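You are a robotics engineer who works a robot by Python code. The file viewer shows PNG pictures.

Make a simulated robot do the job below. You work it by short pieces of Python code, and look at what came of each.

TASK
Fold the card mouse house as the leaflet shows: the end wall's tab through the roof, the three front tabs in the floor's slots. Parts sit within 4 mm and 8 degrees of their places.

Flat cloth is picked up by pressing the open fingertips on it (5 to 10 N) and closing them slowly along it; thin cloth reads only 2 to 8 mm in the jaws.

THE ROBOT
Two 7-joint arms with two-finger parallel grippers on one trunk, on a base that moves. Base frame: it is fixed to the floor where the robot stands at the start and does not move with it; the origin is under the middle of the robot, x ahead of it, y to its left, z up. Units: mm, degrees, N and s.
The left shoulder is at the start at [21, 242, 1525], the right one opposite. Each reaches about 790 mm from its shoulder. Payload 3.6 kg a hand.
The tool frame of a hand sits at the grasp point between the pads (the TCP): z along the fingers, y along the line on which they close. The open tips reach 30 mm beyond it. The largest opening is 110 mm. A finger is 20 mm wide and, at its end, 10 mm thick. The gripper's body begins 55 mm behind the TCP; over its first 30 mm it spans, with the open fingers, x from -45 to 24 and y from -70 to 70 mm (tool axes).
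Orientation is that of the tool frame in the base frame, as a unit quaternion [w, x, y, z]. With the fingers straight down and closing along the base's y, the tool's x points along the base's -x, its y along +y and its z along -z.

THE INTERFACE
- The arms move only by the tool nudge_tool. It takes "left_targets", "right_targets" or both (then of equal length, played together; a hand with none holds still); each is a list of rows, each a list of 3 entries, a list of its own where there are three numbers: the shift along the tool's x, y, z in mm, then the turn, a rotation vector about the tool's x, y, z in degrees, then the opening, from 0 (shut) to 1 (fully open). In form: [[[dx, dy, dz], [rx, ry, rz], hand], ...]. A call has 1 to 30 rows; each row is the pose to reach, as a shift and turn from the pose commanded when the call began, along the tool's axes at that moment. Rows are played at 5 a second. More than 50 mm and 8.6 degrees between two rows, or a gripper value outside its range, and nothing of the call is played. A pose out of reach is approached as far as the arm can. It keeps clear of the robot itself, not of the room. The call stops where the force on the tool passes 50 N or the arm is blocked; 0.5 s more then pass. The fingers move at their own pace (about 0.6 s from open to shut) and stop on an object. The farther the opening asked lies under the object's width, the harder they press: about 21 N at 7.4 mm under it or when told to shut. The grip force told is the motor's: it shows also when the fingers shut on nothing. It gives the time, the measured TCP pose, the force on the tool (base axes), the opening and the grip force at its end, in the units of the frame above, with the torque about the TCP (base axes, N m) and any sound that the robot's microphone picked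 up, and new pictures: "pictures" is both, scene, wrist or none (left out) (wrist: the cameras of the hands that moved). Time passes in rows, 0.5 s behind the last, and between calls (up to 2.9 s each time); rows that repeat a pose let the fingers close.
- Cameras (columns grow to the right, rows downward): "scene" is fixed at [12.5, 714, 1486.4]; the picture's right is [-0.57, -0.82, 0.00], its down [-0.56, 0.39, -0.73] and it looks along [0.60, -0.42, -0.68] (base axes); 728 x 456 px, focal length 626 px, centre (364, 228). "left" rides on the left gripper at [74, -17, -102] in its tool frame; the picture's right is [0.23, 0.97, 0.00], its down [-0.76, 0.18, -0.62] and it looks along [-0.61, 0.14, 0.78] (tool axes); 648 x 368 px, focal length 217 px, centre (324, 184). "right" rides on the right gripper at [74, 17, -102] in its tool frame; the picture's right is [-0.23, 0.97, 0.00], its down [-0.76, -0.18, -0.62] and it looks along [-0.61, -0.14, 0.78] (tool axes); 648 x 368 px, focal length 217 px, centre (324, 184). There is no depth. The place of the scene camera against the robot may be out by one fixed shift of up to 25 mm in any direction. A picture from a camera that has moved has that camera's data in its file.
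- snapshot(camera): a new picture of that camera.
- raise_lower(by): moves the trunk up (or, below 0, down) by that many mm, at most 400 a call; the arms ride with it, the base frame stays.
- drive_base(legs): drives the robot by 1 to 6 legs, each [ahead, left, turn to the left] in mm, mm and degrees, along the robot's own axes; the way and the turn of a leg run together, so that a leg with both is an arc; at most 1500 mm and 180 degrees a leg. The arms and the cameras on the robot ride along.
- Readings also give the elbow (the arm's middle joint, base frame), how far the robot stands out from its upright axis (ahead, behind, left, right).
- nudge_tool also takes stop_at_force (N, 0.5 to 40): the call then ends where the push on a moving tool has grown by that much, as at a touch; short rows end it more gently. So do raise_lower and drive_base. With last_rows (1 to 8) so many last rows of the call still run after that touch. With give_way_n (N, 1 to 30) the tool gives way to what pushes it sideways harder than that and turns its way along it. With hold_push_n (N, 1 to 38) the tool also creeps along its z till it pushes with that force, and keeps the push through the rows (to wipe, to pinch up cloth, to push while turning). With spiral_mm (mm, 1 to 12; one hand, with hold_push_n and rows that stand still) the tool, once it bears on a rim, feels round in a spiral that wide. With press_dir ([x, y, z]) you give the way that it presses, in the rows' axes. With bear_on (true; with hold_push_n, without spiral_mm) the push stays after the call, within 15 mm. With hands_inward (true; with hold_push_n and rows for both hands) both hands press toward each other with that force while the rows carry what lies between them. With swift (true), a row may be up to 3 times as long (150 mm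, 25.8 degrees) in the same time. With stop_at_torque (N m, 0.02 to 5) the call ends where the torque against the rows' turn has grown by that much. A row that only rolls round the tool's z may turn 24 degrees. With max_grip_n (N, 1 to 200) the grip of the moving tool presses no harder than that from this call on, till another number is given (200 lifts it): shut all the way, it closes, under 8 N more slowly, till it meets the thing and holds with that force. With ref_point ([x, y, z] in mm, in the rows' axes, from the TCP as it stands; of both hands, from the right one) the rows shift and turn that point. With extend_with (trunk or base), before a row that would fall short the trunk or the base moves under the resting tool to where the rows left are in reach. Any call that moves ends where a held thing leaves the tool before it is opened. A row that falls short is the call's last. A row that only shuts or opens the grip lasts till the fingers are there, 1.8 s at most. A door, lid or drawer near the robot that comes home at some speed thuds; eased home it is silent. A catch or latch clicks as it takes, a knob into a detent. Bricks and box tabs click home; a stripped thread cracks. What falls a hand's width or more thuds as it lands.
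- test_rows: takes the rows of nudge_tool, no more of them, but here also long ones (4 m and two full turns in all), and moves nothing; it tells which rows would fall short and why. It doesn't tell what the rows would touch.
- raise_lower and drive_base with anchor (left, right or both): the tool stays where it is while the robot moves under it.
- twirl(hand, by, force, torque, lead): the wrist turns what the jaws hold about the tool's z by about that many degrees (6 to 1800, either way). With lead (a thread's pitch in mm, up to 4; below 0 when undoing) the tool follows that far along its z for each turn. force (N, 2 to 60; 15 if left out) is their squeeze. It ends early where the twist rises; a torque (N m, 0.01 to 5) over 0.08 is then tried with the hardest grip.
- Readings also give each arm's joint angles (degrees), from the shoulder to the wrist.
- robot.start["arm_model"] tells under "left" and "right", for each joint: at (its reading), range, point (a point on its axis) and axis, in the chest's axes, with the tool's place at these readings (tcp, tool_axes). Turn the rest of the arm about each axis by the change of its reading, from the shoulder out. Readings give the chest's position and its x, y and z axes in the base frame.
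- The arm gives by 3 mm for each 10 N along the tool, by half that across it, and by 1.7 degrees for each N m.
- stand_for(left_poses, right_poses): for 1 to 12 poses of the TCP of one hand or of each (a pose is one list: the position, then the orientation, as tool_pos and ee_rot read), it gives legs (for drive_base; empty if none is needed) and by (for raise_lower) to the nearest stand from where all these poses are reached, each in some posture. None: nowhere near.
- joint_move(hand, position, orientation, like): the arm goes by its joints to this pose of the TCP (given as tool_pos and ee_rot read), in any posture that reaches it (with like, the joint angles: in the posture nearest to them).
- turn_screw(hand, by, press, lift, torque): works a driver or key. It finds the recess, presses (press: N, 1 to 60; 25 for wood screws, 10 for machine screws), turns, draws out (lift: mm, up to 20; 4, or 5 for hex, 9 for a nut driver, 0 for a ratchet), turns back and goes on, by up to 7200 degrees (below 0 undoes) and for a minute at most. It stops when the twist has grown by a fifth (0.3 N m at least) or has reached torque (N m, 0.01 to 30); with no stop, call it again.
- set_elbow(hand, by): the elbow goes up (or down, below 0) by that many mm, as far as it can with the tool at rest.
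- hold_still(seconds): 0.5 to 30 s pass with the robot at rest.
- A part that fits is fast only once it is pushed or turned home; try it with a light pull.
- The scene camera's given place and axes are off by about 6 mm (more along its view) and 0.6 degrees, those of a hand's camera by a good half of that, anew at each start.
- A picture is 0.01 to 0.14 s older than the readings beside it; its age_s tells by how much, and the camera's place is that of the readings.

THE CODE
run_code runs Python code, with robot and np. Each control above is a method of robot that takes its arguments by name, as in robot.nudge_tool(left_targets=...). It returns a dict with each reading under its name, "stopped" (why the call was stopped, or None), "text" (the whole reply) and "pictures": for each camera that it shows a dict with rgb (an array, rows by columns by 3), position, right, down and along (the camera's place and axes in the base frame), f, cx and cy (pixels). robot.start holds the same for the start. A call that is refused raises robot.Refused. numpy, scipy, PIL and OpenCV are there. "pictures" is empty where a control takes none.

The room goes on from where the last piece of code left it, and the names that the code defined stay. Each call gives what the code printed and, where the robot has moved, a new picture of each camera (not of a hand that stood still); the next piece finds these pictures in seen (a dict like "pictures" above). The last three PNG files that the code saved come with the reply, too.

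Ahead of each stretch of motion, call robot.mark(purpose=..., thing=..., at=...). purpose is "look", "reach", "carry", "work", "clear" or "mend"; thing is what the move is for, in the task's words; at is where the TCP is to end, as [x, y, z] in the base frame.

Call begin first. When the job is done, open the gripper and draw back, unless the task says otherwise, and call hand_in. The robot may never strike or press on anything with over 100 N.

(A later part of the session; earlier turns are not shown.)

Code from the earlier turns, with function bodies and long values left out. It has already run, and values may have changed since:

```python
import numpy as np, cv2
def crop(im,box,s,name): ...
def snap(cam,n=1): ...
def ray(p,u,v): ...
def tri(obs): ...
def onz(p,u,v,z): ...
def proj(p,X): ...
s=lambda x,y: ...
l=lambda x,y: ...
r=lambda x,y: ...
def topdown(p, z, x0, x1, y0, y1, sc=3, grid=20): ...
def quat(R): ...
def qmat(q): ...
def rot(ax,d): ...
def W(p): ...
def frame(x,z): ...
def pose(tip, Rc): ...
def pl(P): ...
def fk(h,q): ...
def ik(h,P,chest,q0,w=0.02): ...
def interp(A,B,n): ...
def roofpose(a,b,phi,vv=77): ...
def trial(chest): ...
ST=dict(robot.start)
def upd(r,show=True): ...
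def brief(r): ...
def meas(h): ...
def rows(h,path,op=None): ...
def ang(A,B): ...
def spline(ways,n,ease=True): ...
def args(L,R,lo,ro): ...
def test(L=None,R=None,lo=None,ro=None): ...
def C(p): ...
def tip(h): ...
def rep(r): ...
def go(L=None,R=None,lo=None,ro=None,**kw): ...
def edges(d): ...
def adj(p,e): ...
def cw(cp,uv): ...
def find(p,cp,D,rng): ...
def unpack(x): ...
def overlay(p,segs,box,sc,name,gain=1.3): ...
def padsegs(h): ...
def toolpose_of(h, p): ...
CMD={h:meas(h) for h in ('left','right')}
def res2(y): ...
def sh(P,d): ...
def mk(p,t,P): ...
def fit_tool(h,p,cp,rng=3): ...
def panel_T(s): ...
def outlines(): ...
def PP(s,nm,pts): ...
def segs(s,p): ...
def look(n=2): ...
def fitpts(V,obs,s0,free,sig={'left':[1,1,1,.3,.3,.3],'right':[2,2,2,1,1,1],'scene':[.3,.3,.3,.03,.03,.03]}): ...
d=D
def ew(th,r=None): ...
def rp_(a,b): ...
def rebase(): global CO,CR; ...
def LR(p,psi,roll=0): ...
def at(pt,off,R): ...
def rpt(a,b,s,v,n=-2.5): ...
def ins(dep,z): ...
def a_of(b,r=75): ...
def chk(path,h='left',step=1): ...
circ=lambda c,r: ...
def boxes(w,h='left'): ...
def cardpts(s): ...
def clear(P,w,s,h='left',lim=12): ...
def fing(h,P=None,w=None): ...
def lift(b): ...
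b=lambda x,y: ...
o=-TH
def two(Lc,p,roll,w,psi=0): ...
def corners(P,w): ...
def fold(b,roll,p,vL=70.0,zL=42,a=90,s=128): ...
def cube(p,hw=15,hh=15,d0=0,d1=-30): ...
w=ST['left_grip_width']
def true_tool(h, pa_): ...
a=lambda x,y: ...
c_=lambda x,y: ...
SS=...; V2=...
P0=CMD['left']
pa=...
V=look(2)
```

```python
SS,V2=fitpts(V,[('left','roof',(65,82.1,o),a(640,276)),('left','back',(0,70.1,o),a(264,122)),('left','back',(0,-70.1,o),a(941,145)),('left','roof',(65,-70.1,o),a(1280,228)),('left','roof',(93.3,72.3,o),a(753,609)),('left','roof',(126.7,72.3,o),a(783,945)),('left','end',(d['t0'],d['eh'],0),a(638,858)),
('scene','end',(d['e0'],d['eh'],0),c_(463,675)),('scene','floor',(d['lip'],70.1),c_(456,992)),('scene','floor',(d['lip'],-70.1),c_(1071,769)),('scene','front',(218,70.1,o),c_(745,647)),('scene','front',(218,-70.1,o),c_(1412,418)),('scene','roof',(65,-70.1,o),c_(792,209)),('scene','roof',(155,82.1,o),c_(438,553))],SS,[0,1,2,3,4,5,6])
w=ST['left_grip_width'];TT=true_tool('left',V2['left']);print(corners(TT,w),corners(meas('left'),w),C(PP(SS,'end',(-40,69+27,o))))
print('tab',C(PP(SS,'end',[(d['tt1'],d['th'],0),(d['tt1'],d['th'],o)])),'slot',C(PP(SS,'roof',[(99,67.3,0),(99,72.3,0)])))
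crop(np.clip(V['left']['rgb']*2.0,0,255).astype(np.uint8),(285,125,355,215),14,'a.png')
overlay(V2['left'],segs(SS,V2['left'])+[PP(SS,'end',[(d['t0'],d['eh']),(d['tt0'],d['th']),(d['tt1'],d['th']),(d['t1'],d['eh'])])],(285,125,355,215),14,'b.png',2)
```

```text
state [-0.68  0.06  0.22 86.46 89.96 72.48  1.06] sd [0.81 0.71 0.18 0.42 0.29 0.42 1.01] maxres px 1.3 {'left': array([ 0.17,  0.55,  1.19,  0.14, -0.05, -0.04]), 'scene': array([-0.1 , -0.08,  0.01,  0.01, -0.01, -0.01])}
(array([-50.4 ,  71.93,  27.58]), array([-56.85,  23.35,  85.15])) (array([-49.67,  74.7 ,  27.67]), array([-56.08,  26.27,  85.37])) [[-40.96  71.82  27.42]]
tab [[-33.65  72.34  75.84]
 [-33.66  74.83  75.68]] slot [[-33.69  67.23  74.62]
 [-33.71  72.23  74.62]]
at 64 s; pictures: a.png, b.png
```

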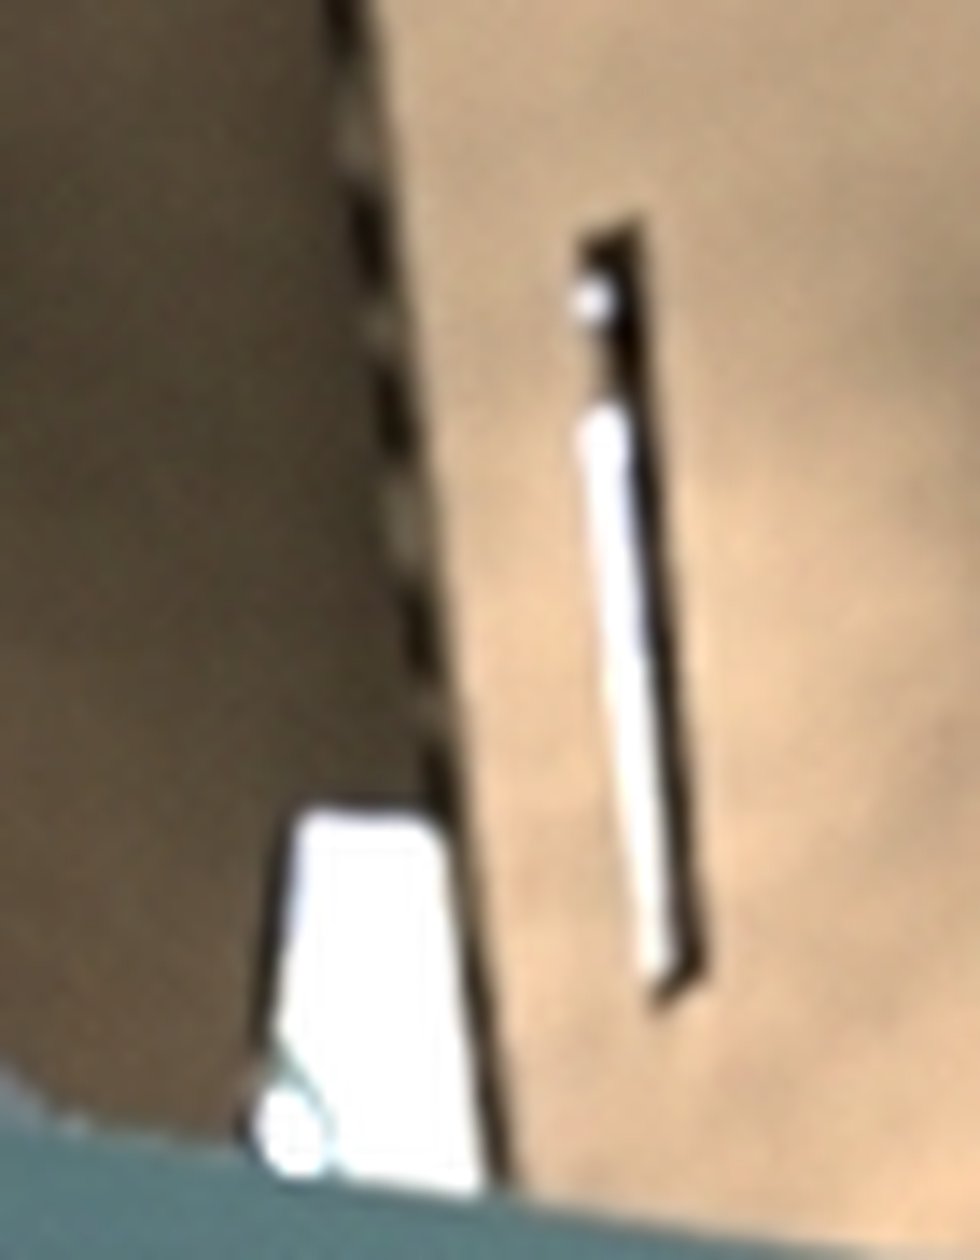

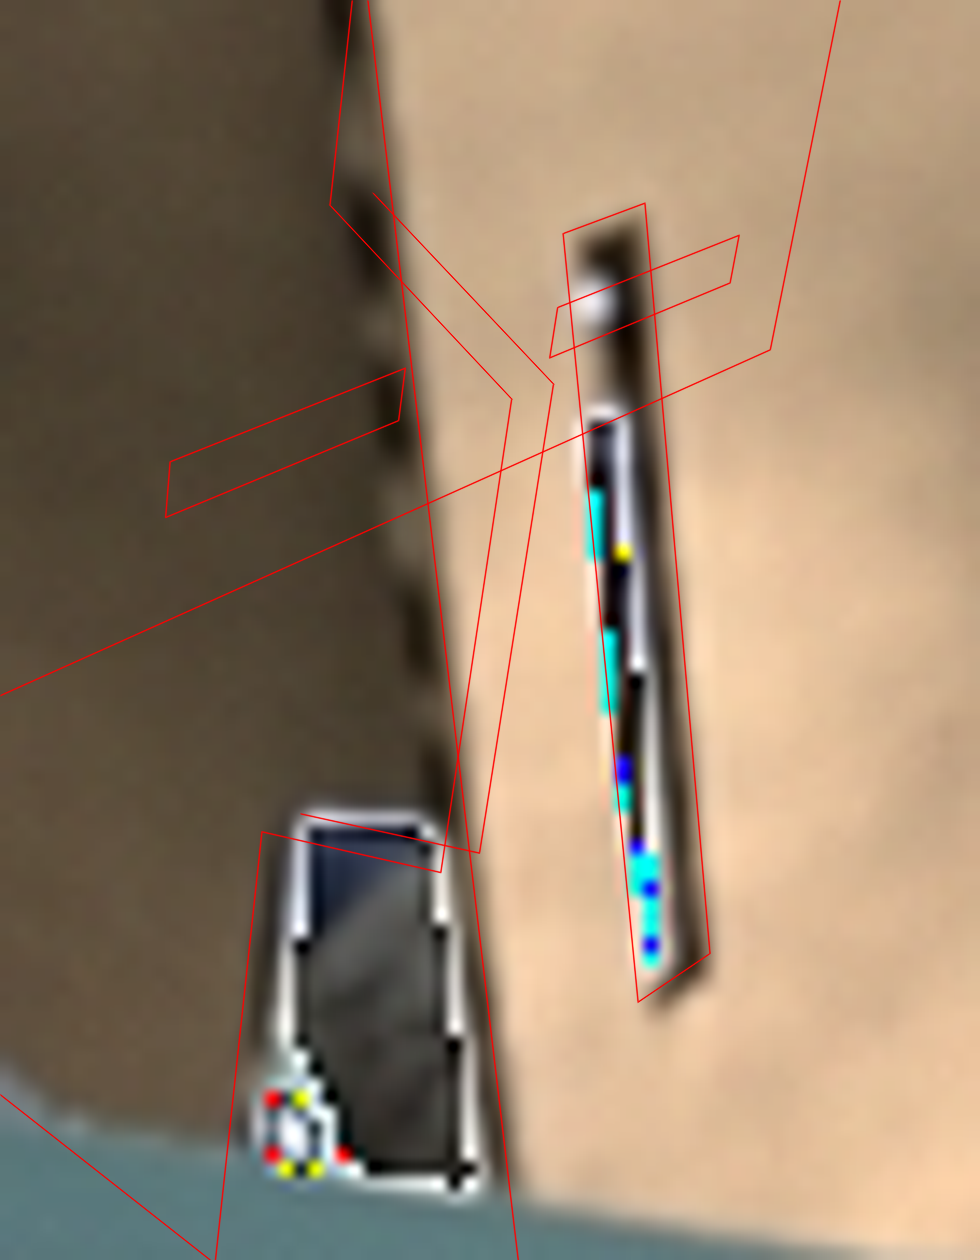

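```python
CMD['left']=TT;P0=TT
pa=[sh(P0,dd) for dd in ([0,-.5,0],[0,-.9,0],[0,-1.3,-.2],[0,-1.6,-.5],[0,-1.7,-.8],[0,-1.7,-.8])]
mk('work','end wall tab into the roof slot',pa[-1]);go(L=pa)
V=look(2);SS[3]=89.5
overlay(V['left'],segs(SS,V['left']),(200,40,420,230),6,'a.png',1.6)
overlay(V['scene'],segs(SS,V['scene']),(470,110,640,230),9,'b.png',1.8)
crop(np.clip(V['left']['rgb']*2.0,0,255).astype(np.uint8),(285,125,355,215),14,'c.png')
```

```text
>> left joints allow a turn about the tool's z of: [160.0, -230.0]
left tip [-43.61  50.33  57.77] F [0.26 2.36 2.5 ] M [0.01 0.03 0.01] w 74.6 1.5 err [0.63 4.35 1.09] 0.3 
    q [  87.   45. -126.   97.  -30.   30.  -30.] elb [ 425.  383. 1192.]
right tip [-46.11 -25.03  10.12] F [ 0.77 -0.39 14.  ] M [0.27 0.09 0.02] w 38.1 0.0 err [ 2.02 -0.51  2.  ] 1.3 
    q [ 26.  24. -53.  92.  86. -51. 140.] elb [ 309. -412.  975.]
at 65 s; pictures: scene, a.png, b.png, c.png
```

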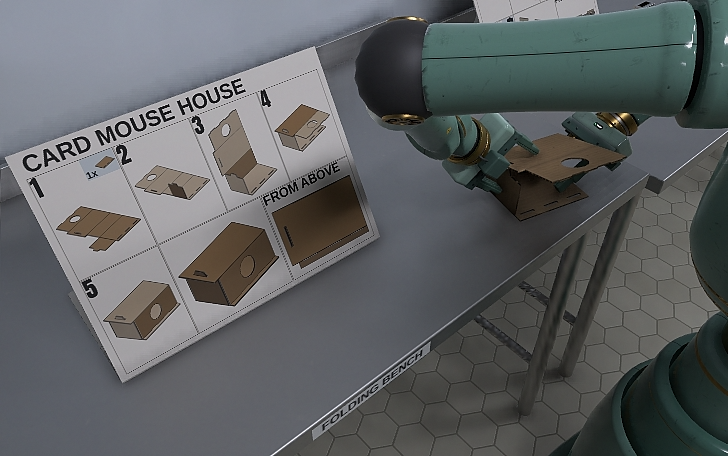

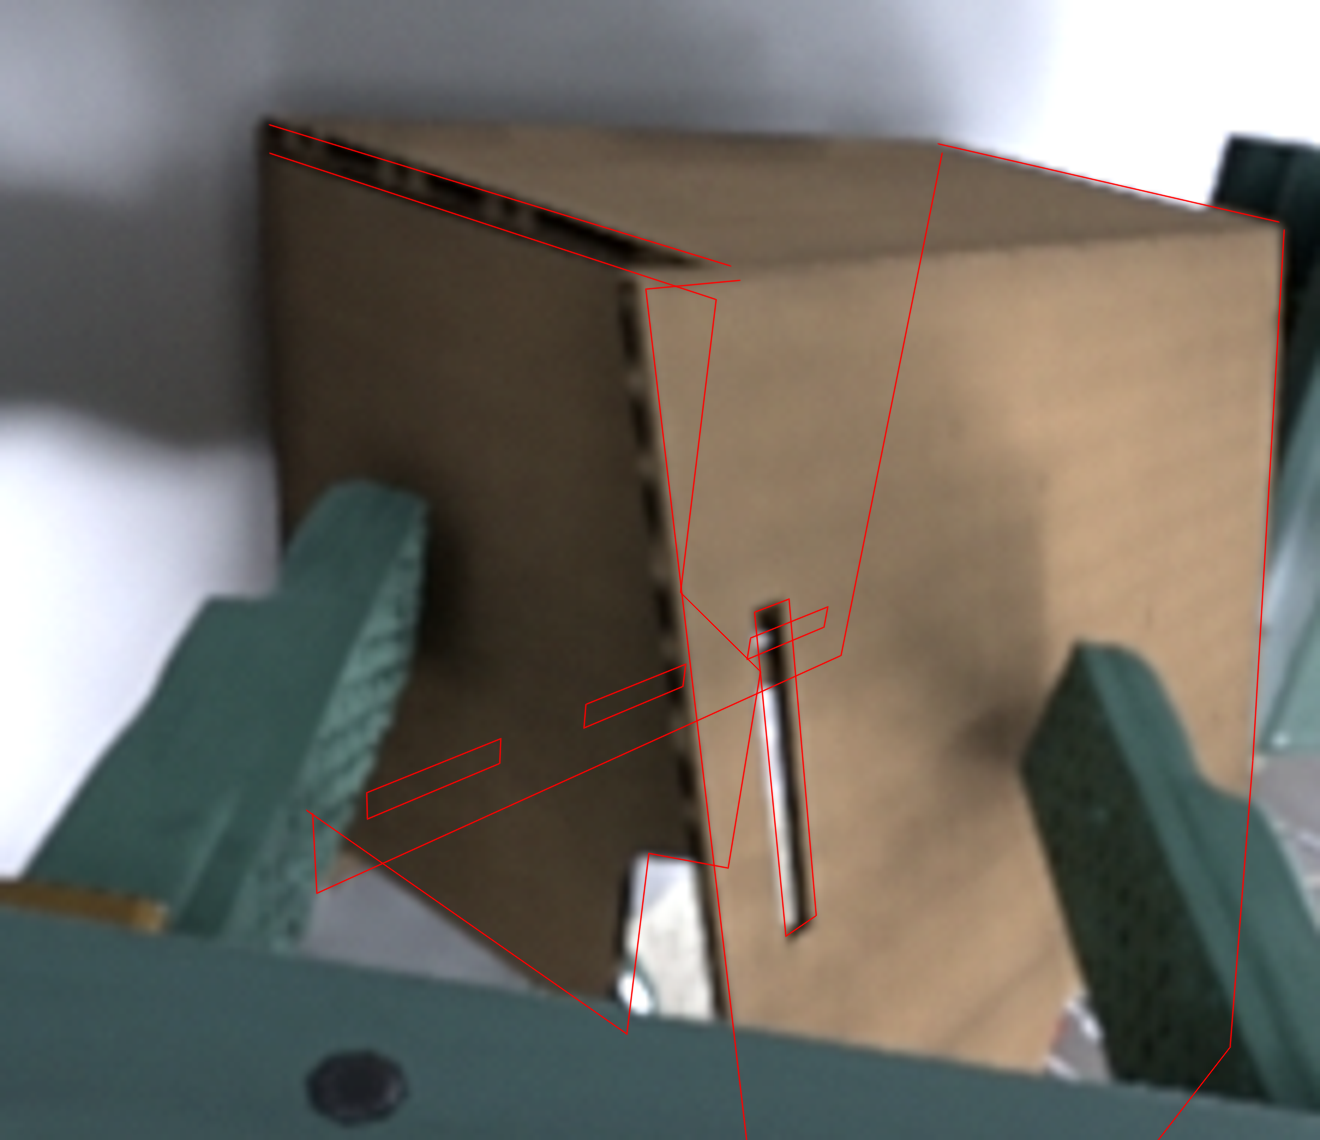

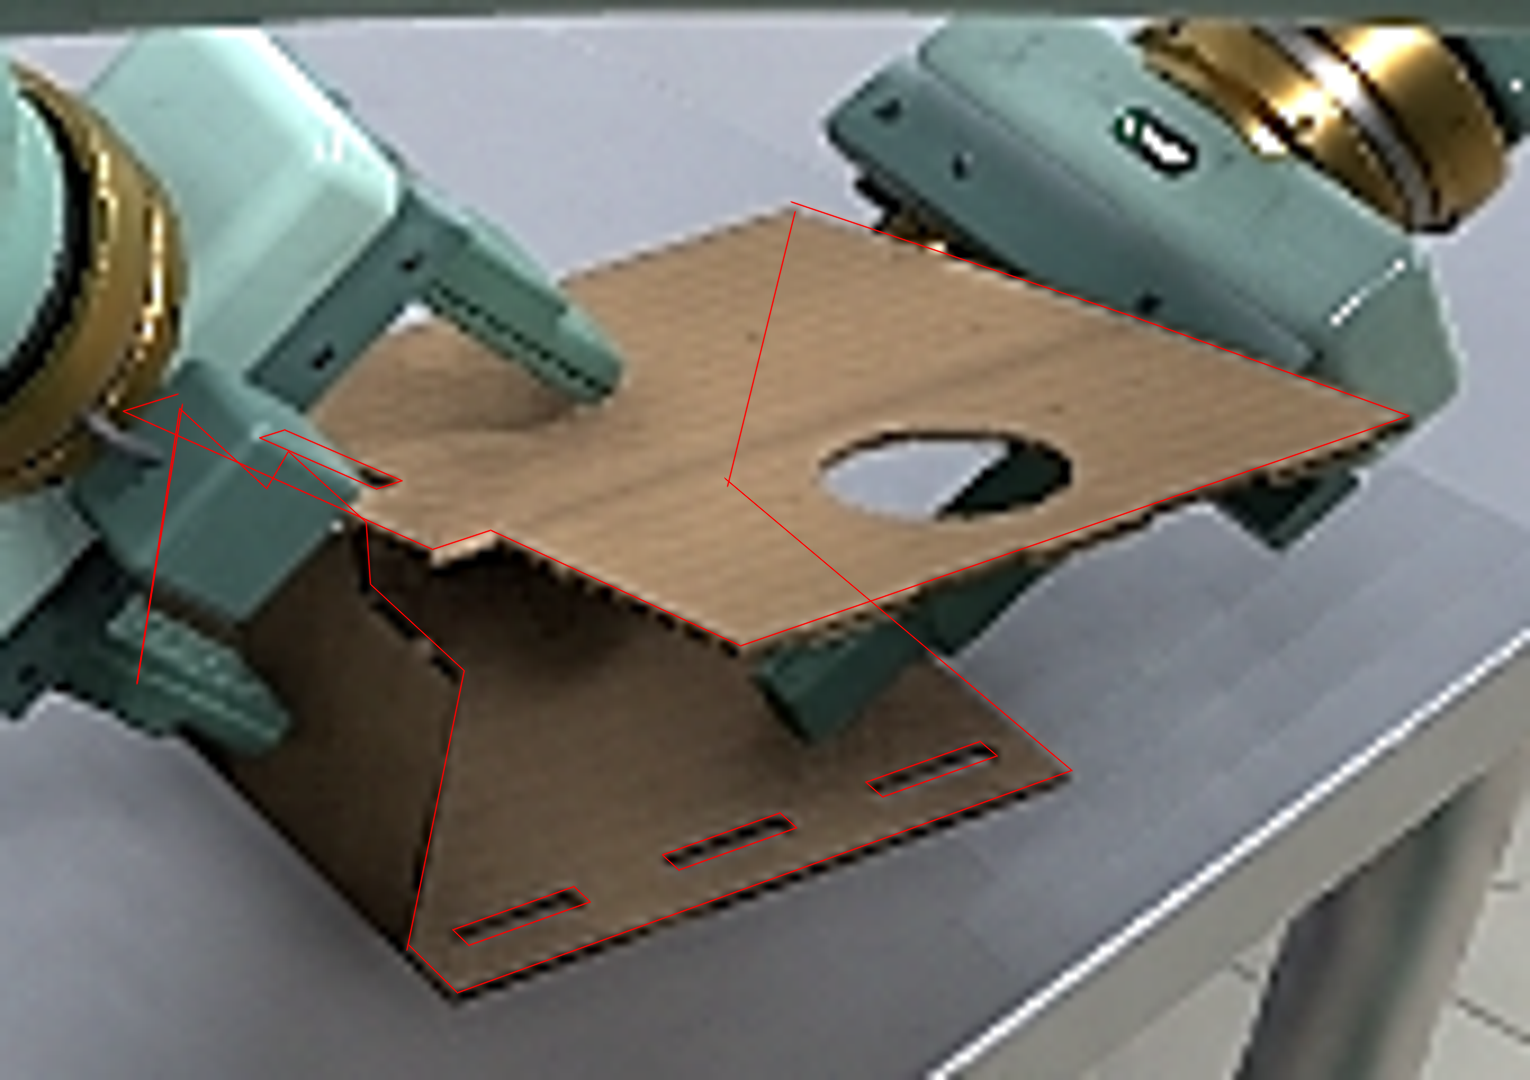

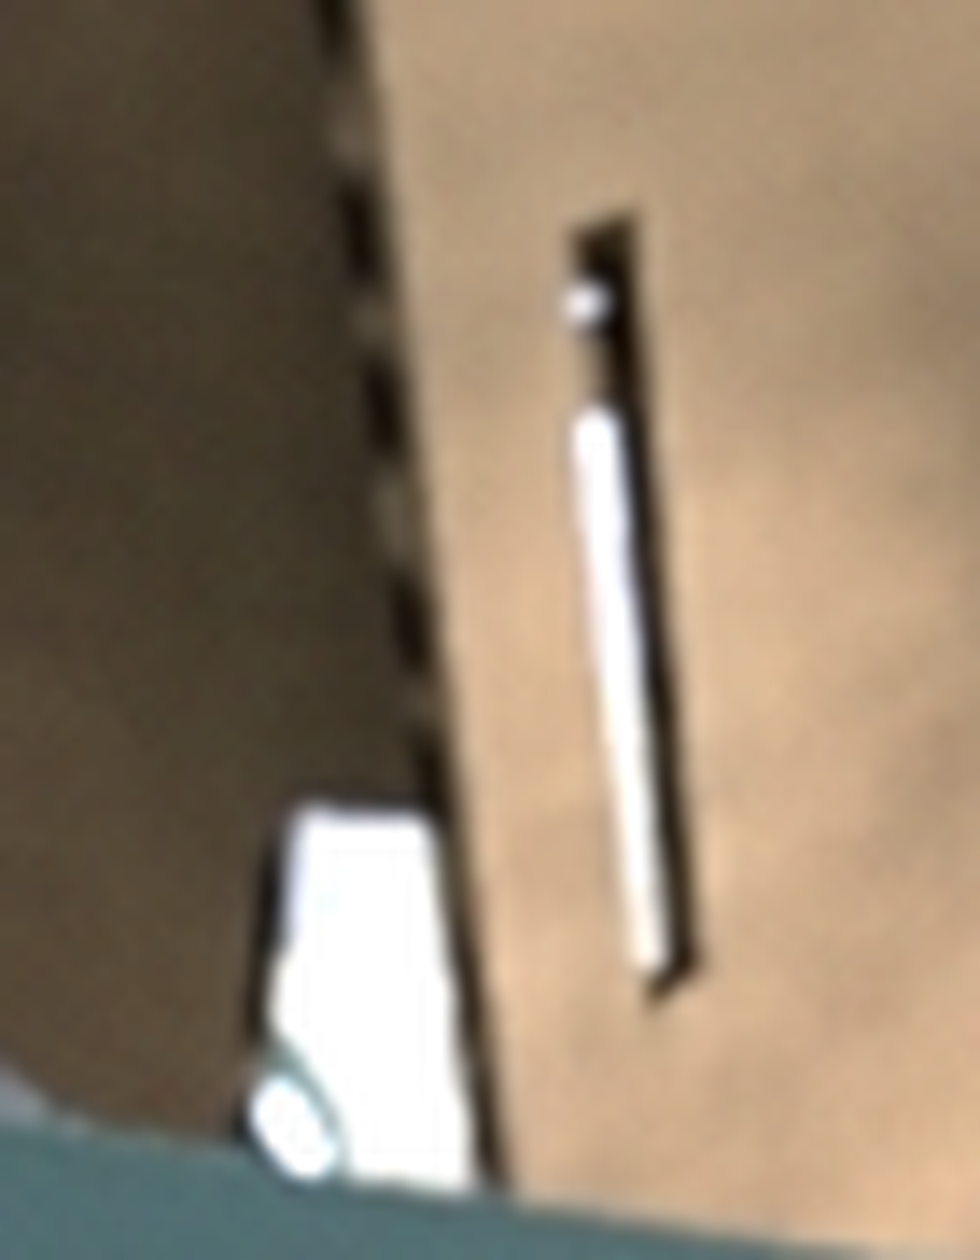

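```python
P0=CMD['left']
pa=[sh(P0,dd) for dd in ([.8,-.6,1],[1.5,-1.4,1.8],[1.5,-2.0,1.8],[1.5,-2.0,1.8])]
mk('work','end wall tab into the roof slot',pa[-1]);go(L=pa)
V=look(2)
overlay(V['left'],segs(SS,V['left']),(200,40,420,230),6,'a.png',1.6)
overlay(V['scene'],segs(SS,V['scene']),(470,110,640,230),9,'b.png',1.8)
crop(np.clip(V['left']['rgb']*2.0,0,255).astype(np.uint8),(285,125,355,215),14,'c.png')
```

```text
>> left joints allow a turn about the tool's z of: [160.0, -230.0]
left tip [-42.86  46.62  58.95] F [-1.46  3.02  2.  ] M [ 0.11  0.09 -0.01] w 74.7 1.1 err [-0.12  2.62  0.49] 0.3 
    q [  88.   45. -126.   97.  -30.   30.  -29.] elb [ 420.  381. 1193.]
right tip [-46.11 -25.03  10.22] F [-0.16  0.38 14.  ] M [ 0.31  0.08 -0.01] w 38.1 0.1 err [ 2.02 -0.51  2.1 ] 1.3 
    q [ 26.  24. -53.  92.  86. -51. 140.] elb [ 309. -412.  975.]
at 66 s; pictures: scene, a.png, b.png, c.png
```

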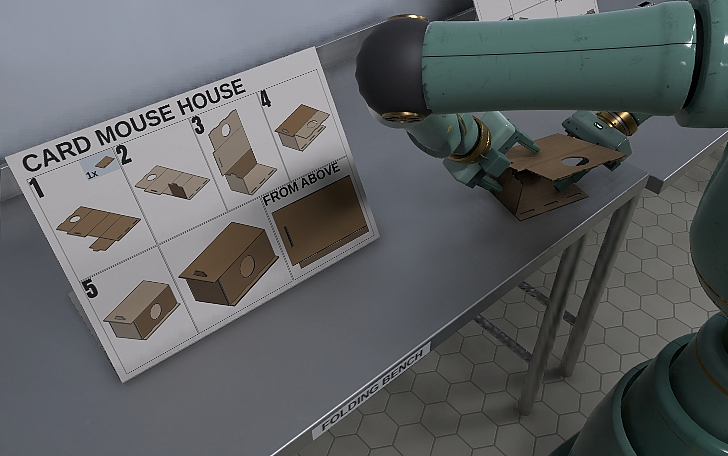

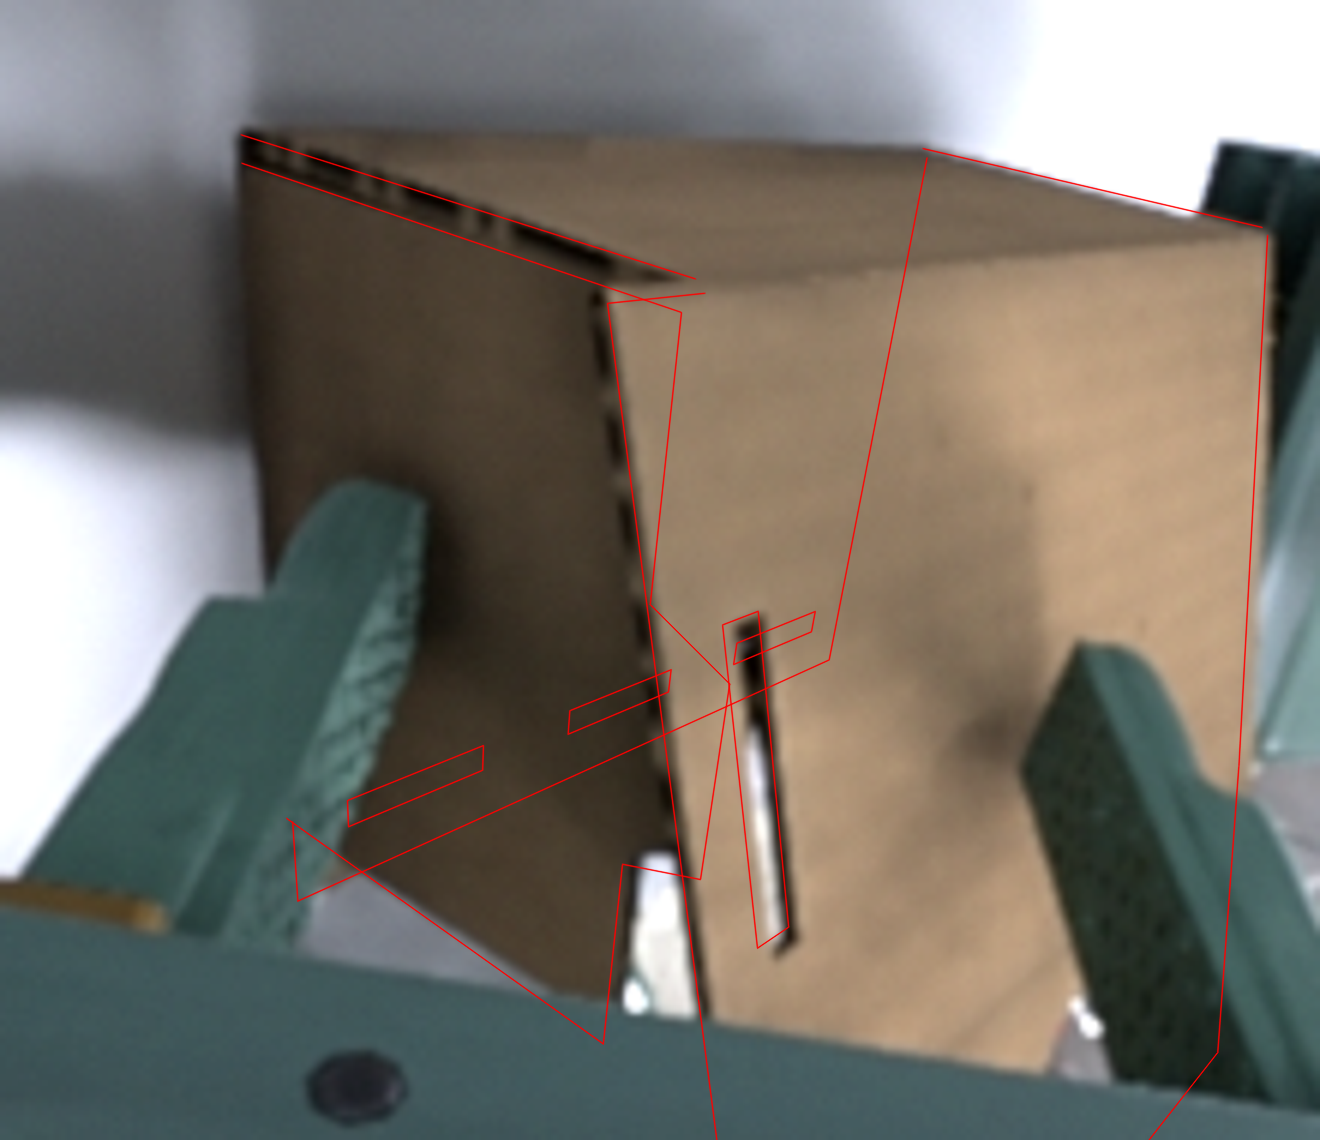

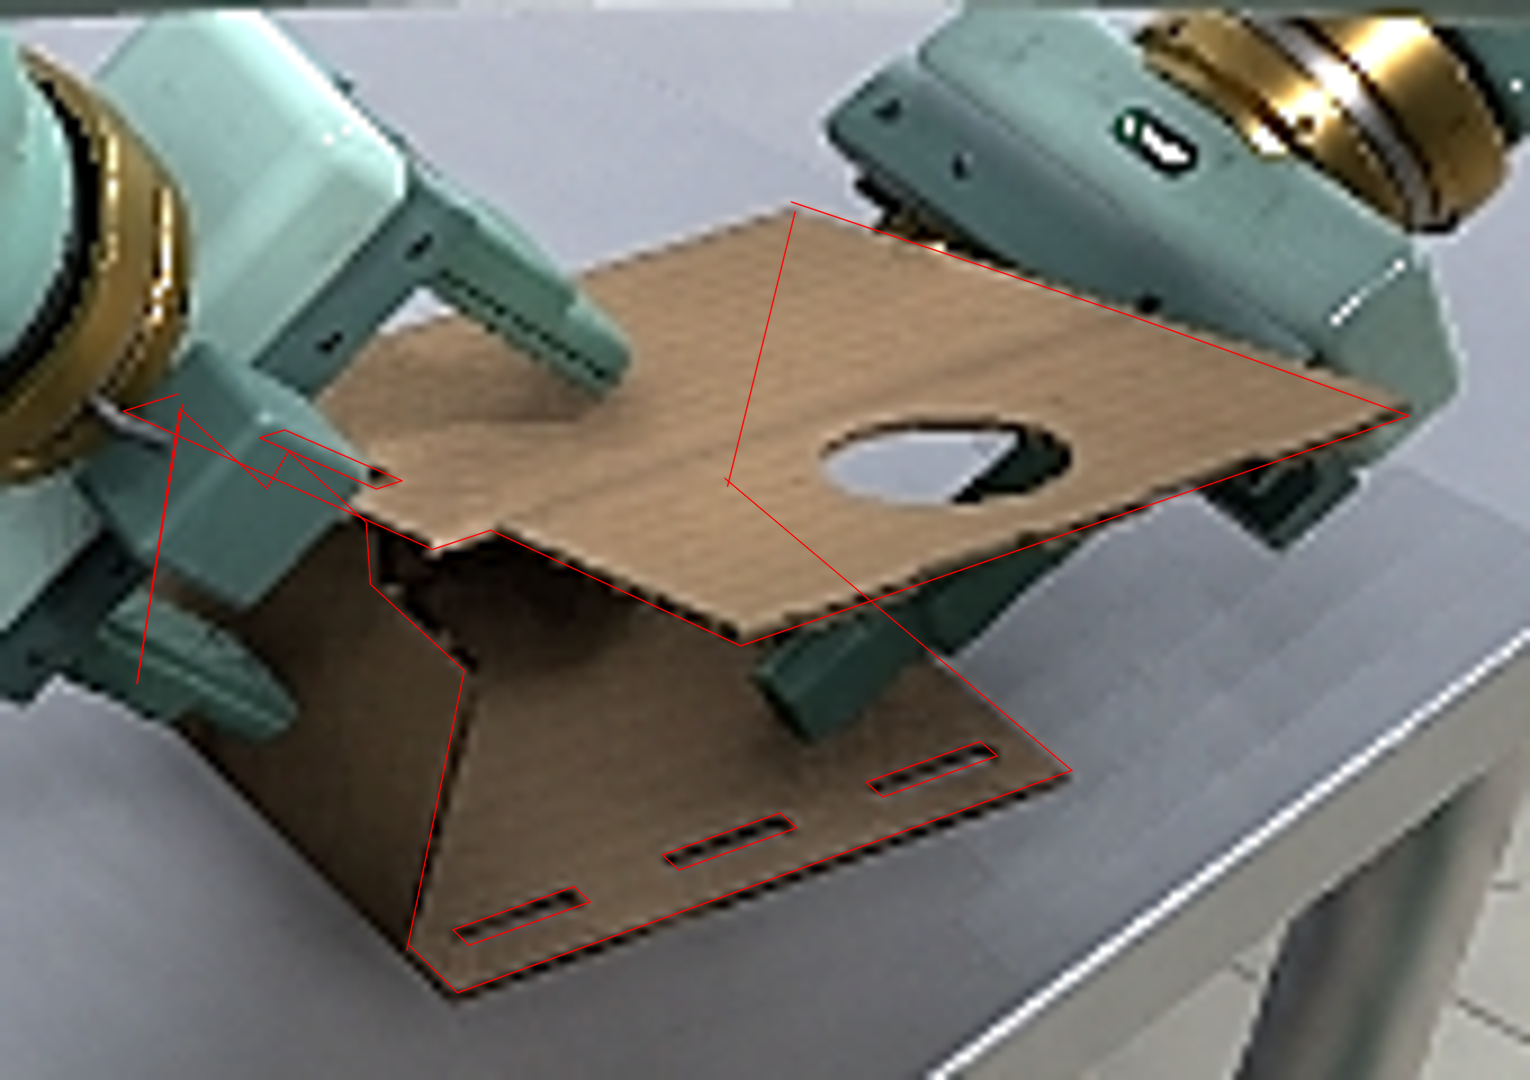

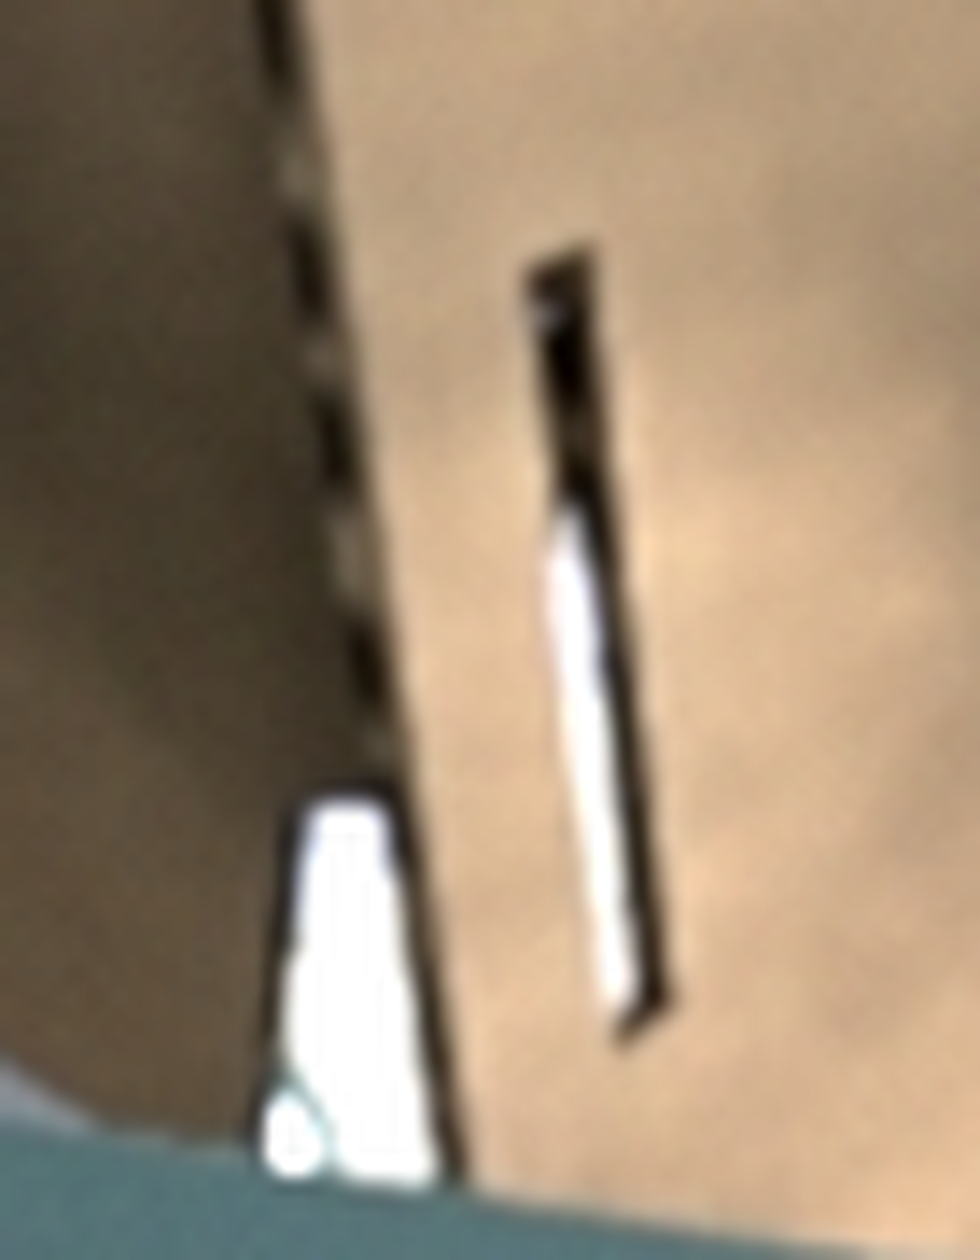

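```python
SS,V2=fitpts(V,[('left','roof',(65,82.1,o),a(608,290)),('left','back',(0,70.1,o),a(240,129)),('left','back',(0,-70.1,o),a(925,147)),('left','roof',(65,-70.1,o),a(1268,233)),('left','roof',(93.3,72.3,o),a(733,623)),('left','roof',(126.7,72.3,o),a(772,959)),('left','end',(d['t0'],d['eh'],0),a(643,853)),
('scene','end',(d['e0'],d['eh'],0),c_(481,667)),('scene','floor',(d['lip'],70.1),c_(456,992)),('scene','floor',(d['lip'],-70.1),c_(1071,769)),('scene','front',(218,70.1,o),c_(745,632)),('scene','front',(218,-70.1,o),c_(1412,403)),('scene','roof',(65,-70.1,o),c_(792,209)),('scene','roof',(155,82.1,o),c_(436,544))],SS,[0,1,2,3,4,5,6])
w=ST['left_grip_width'];TT=true_tool('left',V2['left']);print(corners(TT,w),corners(CMD['left'],w),C(PP(SS,'end',(-40,69+28,o))))
print('tab',C(PP(SS,'end',[(d['tt1'],d['th'],0),(d['tt1'],d['th'],o)])),'slot',C(PP(SS,'roof',[(99,67.3,0),(99,72.3,0)])))
overlay(V2['left'],segs(SS,V2['left'])+[PP(SS,'end',[(d['t0'],d['eh']),(d['tt0'],d['th']),(d['tt1'],d['th']),(d['t1'],d['eh'])])],(285,125,355,215),14,'b.png',2.)
```

```text
state [-0.53  0.13  0.17 90.24 90.15 70.93  1.83] sd [0.81 0.71 0.18 0.44 0.29 0.42 1.01] maxres px 1.25 {'left': array([-0.38,  0.37,  1.65,  0.23,  0.02,  0.05]), 'scene': array([-0.11, -0.1 ,  0.01,  0.02, -0.02, -0.01])}
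(array([-49.16,  70.13,  28.82]), array([-55.75,  21.53,  86.48])) (array([-48.89,  68.27,  28.54]), array([-55.35,  19.62,  86.19])) [[-40.73  70.14  28.56]]
tab [[-33.41  67.46  75.9 ]
 [-33.42  69.96  75.91]] slot [[-33.46  67.34  75.39]
 [-33.48  72.34  75.39]]
at 66 s; pictures: b.png
```

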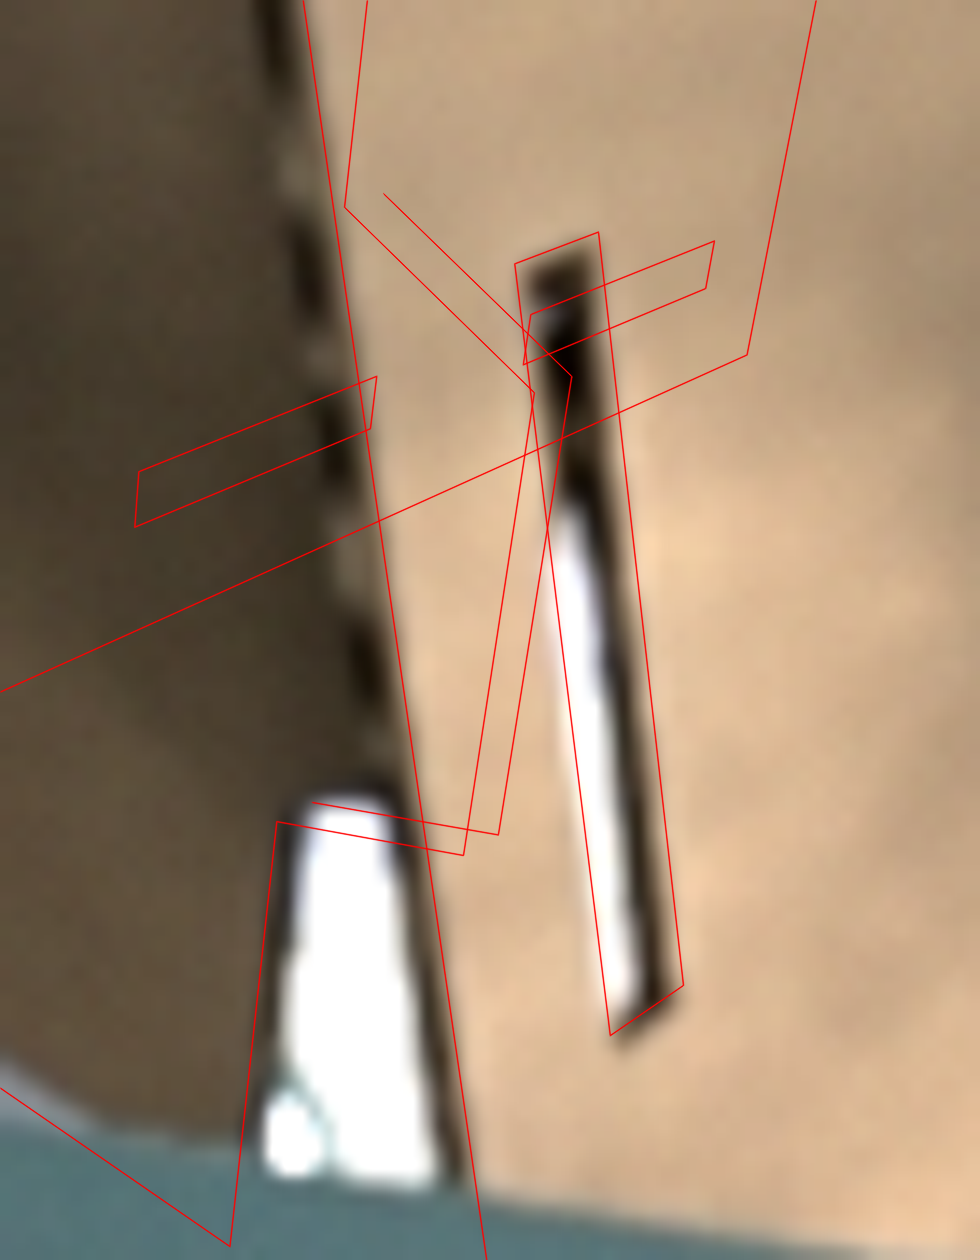

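```python
P0=CMD['left']
pa=[sh(P0,dd) for dd in ([0,.7,-.4],[-.3,1.0,-1.3],[-.6,1.2,-2.4],[-1,1.4,-3.8],[-1.5,1.6,-5.5],[-2,1.8,-7.5])]
mk('work','end wall tab into the roof slot',pa[-1]);go(L=pa,stop_at_force=6)
V=look(2);SS[5]=78
overlay(V['left'],segs(SS,V['left']),(200,40,420,230),6,'a.png',1.6)
crop(np.clip(V['left']['rgb']*2.0,0,255).astype(np.uint8),(285,125,355,215),14,'c.png')
```

```text
STOPPED stopped in row 6 (left hand): the force on the tool changed by as much as was asked; the commanded pose now lies on the row's line, as far along as the tool got
>> left joints allow a turn about the tool's z of: [160.0, -230.0]
>> stopped in row 6 (left hand): the force on the tool changed by as much as was asked; the commanded pose now lies on the row's line, as far along as the tool got
left tip [-42.78  46.17  58.82] F [1.28 0.9  1.5 ] M [-0.09  0.05  0.08] w 74.5 0.4 err [0. 0. 0.] 0.0 
    q [  87.   45. -126.   96.  -30.   30.  -30.] elb [ 422.  380. 1191.]
right tip [-46.04 -25.21  10.16] F [-0.61  0.01 14.3 ] M [0.3  0.04 0.01] w 38.2 0.0 err [ 2.05 -0.7   2.  ] 1.4 
    q [ 26.  24. -53.  92.  86. -51. 140.] elb [ 309. -412.  975.]
at 68 s; pictures: scene, a.png, c.png
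```

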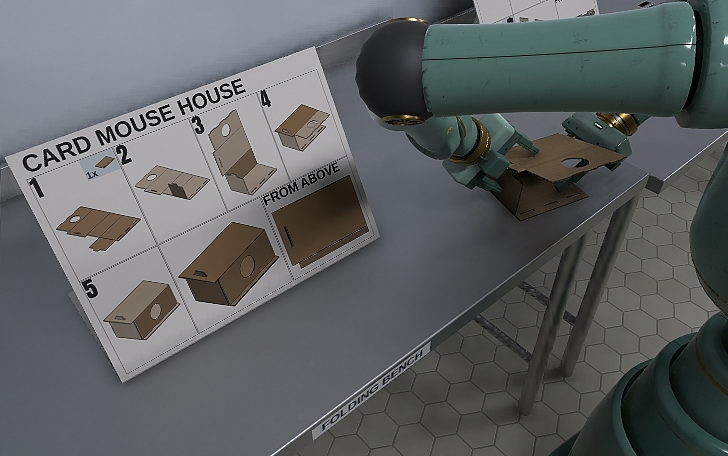

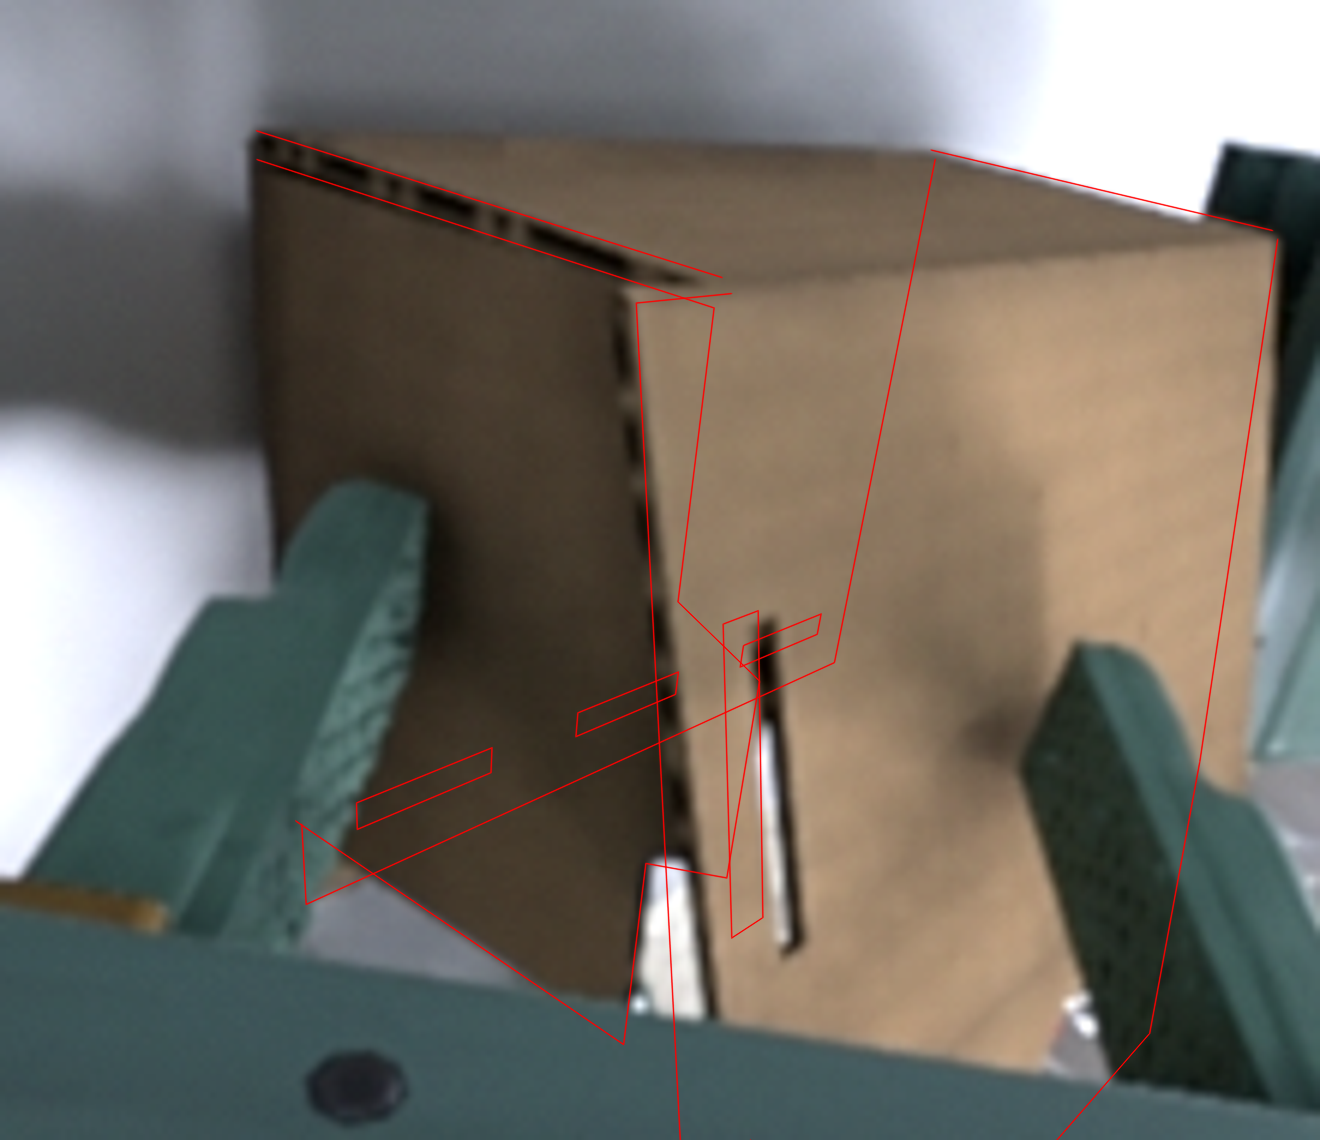

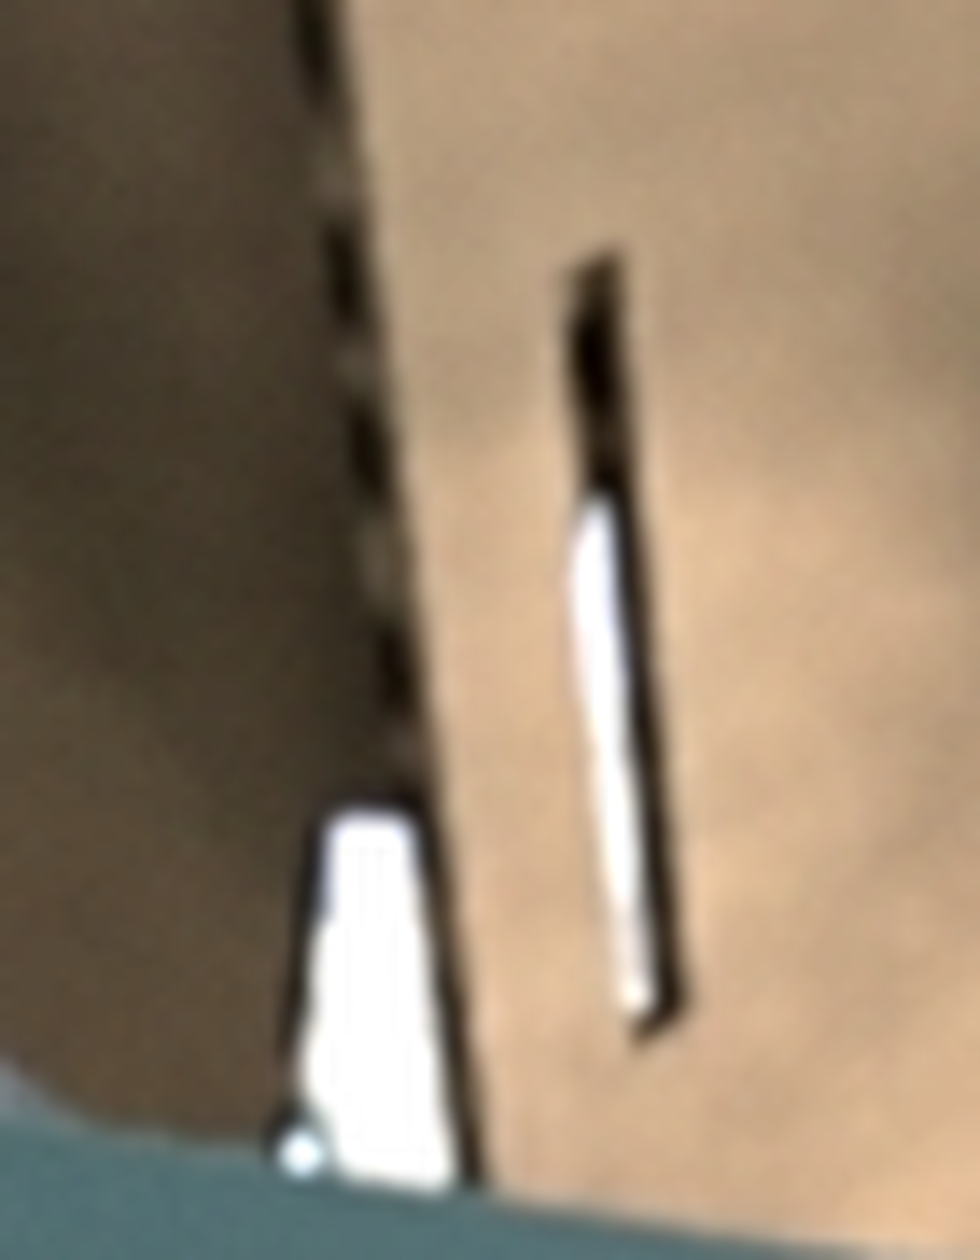

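```python
CMD['left']=sh(TT,[-.7,-.3,-1.6]);P0=CMD['left']
pa=[sh(P0,dd) for dd in ([.5,.7,.2],[.8,1.3,.2],[.8,1.3,.2])]
mk('work','end wall tab into the roof slot',pa[-1]);go(L=pa)
Vo=V;V=look(2);SS[5]=72.3
overlay(V['left'],segs(SS,V['left']),(200,40,420,230),6,'a.png',1.6)
crop(np.clip(V['left']['rgb']*2.0,0,255).astype(np.uint8),(285,125,355,215),14,'c.png')
```

```text
>> left joints allow a turn about the tool's z of: [160.0, -230.0]
left tip [-42.5   46.52  58.62] F [ 0.84 -0.18  1.8 ] M [-0.14  0.04  0.05] w 74.5 1.7 err [ 0.33 -0.3   1.21] 0.1 
    q [  87.   45. -126.   96.  -30.   30.  -30.] elb [ 422.  380. 1191.]
right tip [-46.04 -25.21  10.16] F [-0.44  0.95 14.8 ] M [0.3  0.03 0.  ] w 38.3 0.1 err [ 2.05 -0.7   2.  ] 1.4 
    q [ 26.  24. -53.  92.  86. -51. 140.] elb [ 309. -412.  975.]
at 68 s; pictures: scene, a.png, c.png
```

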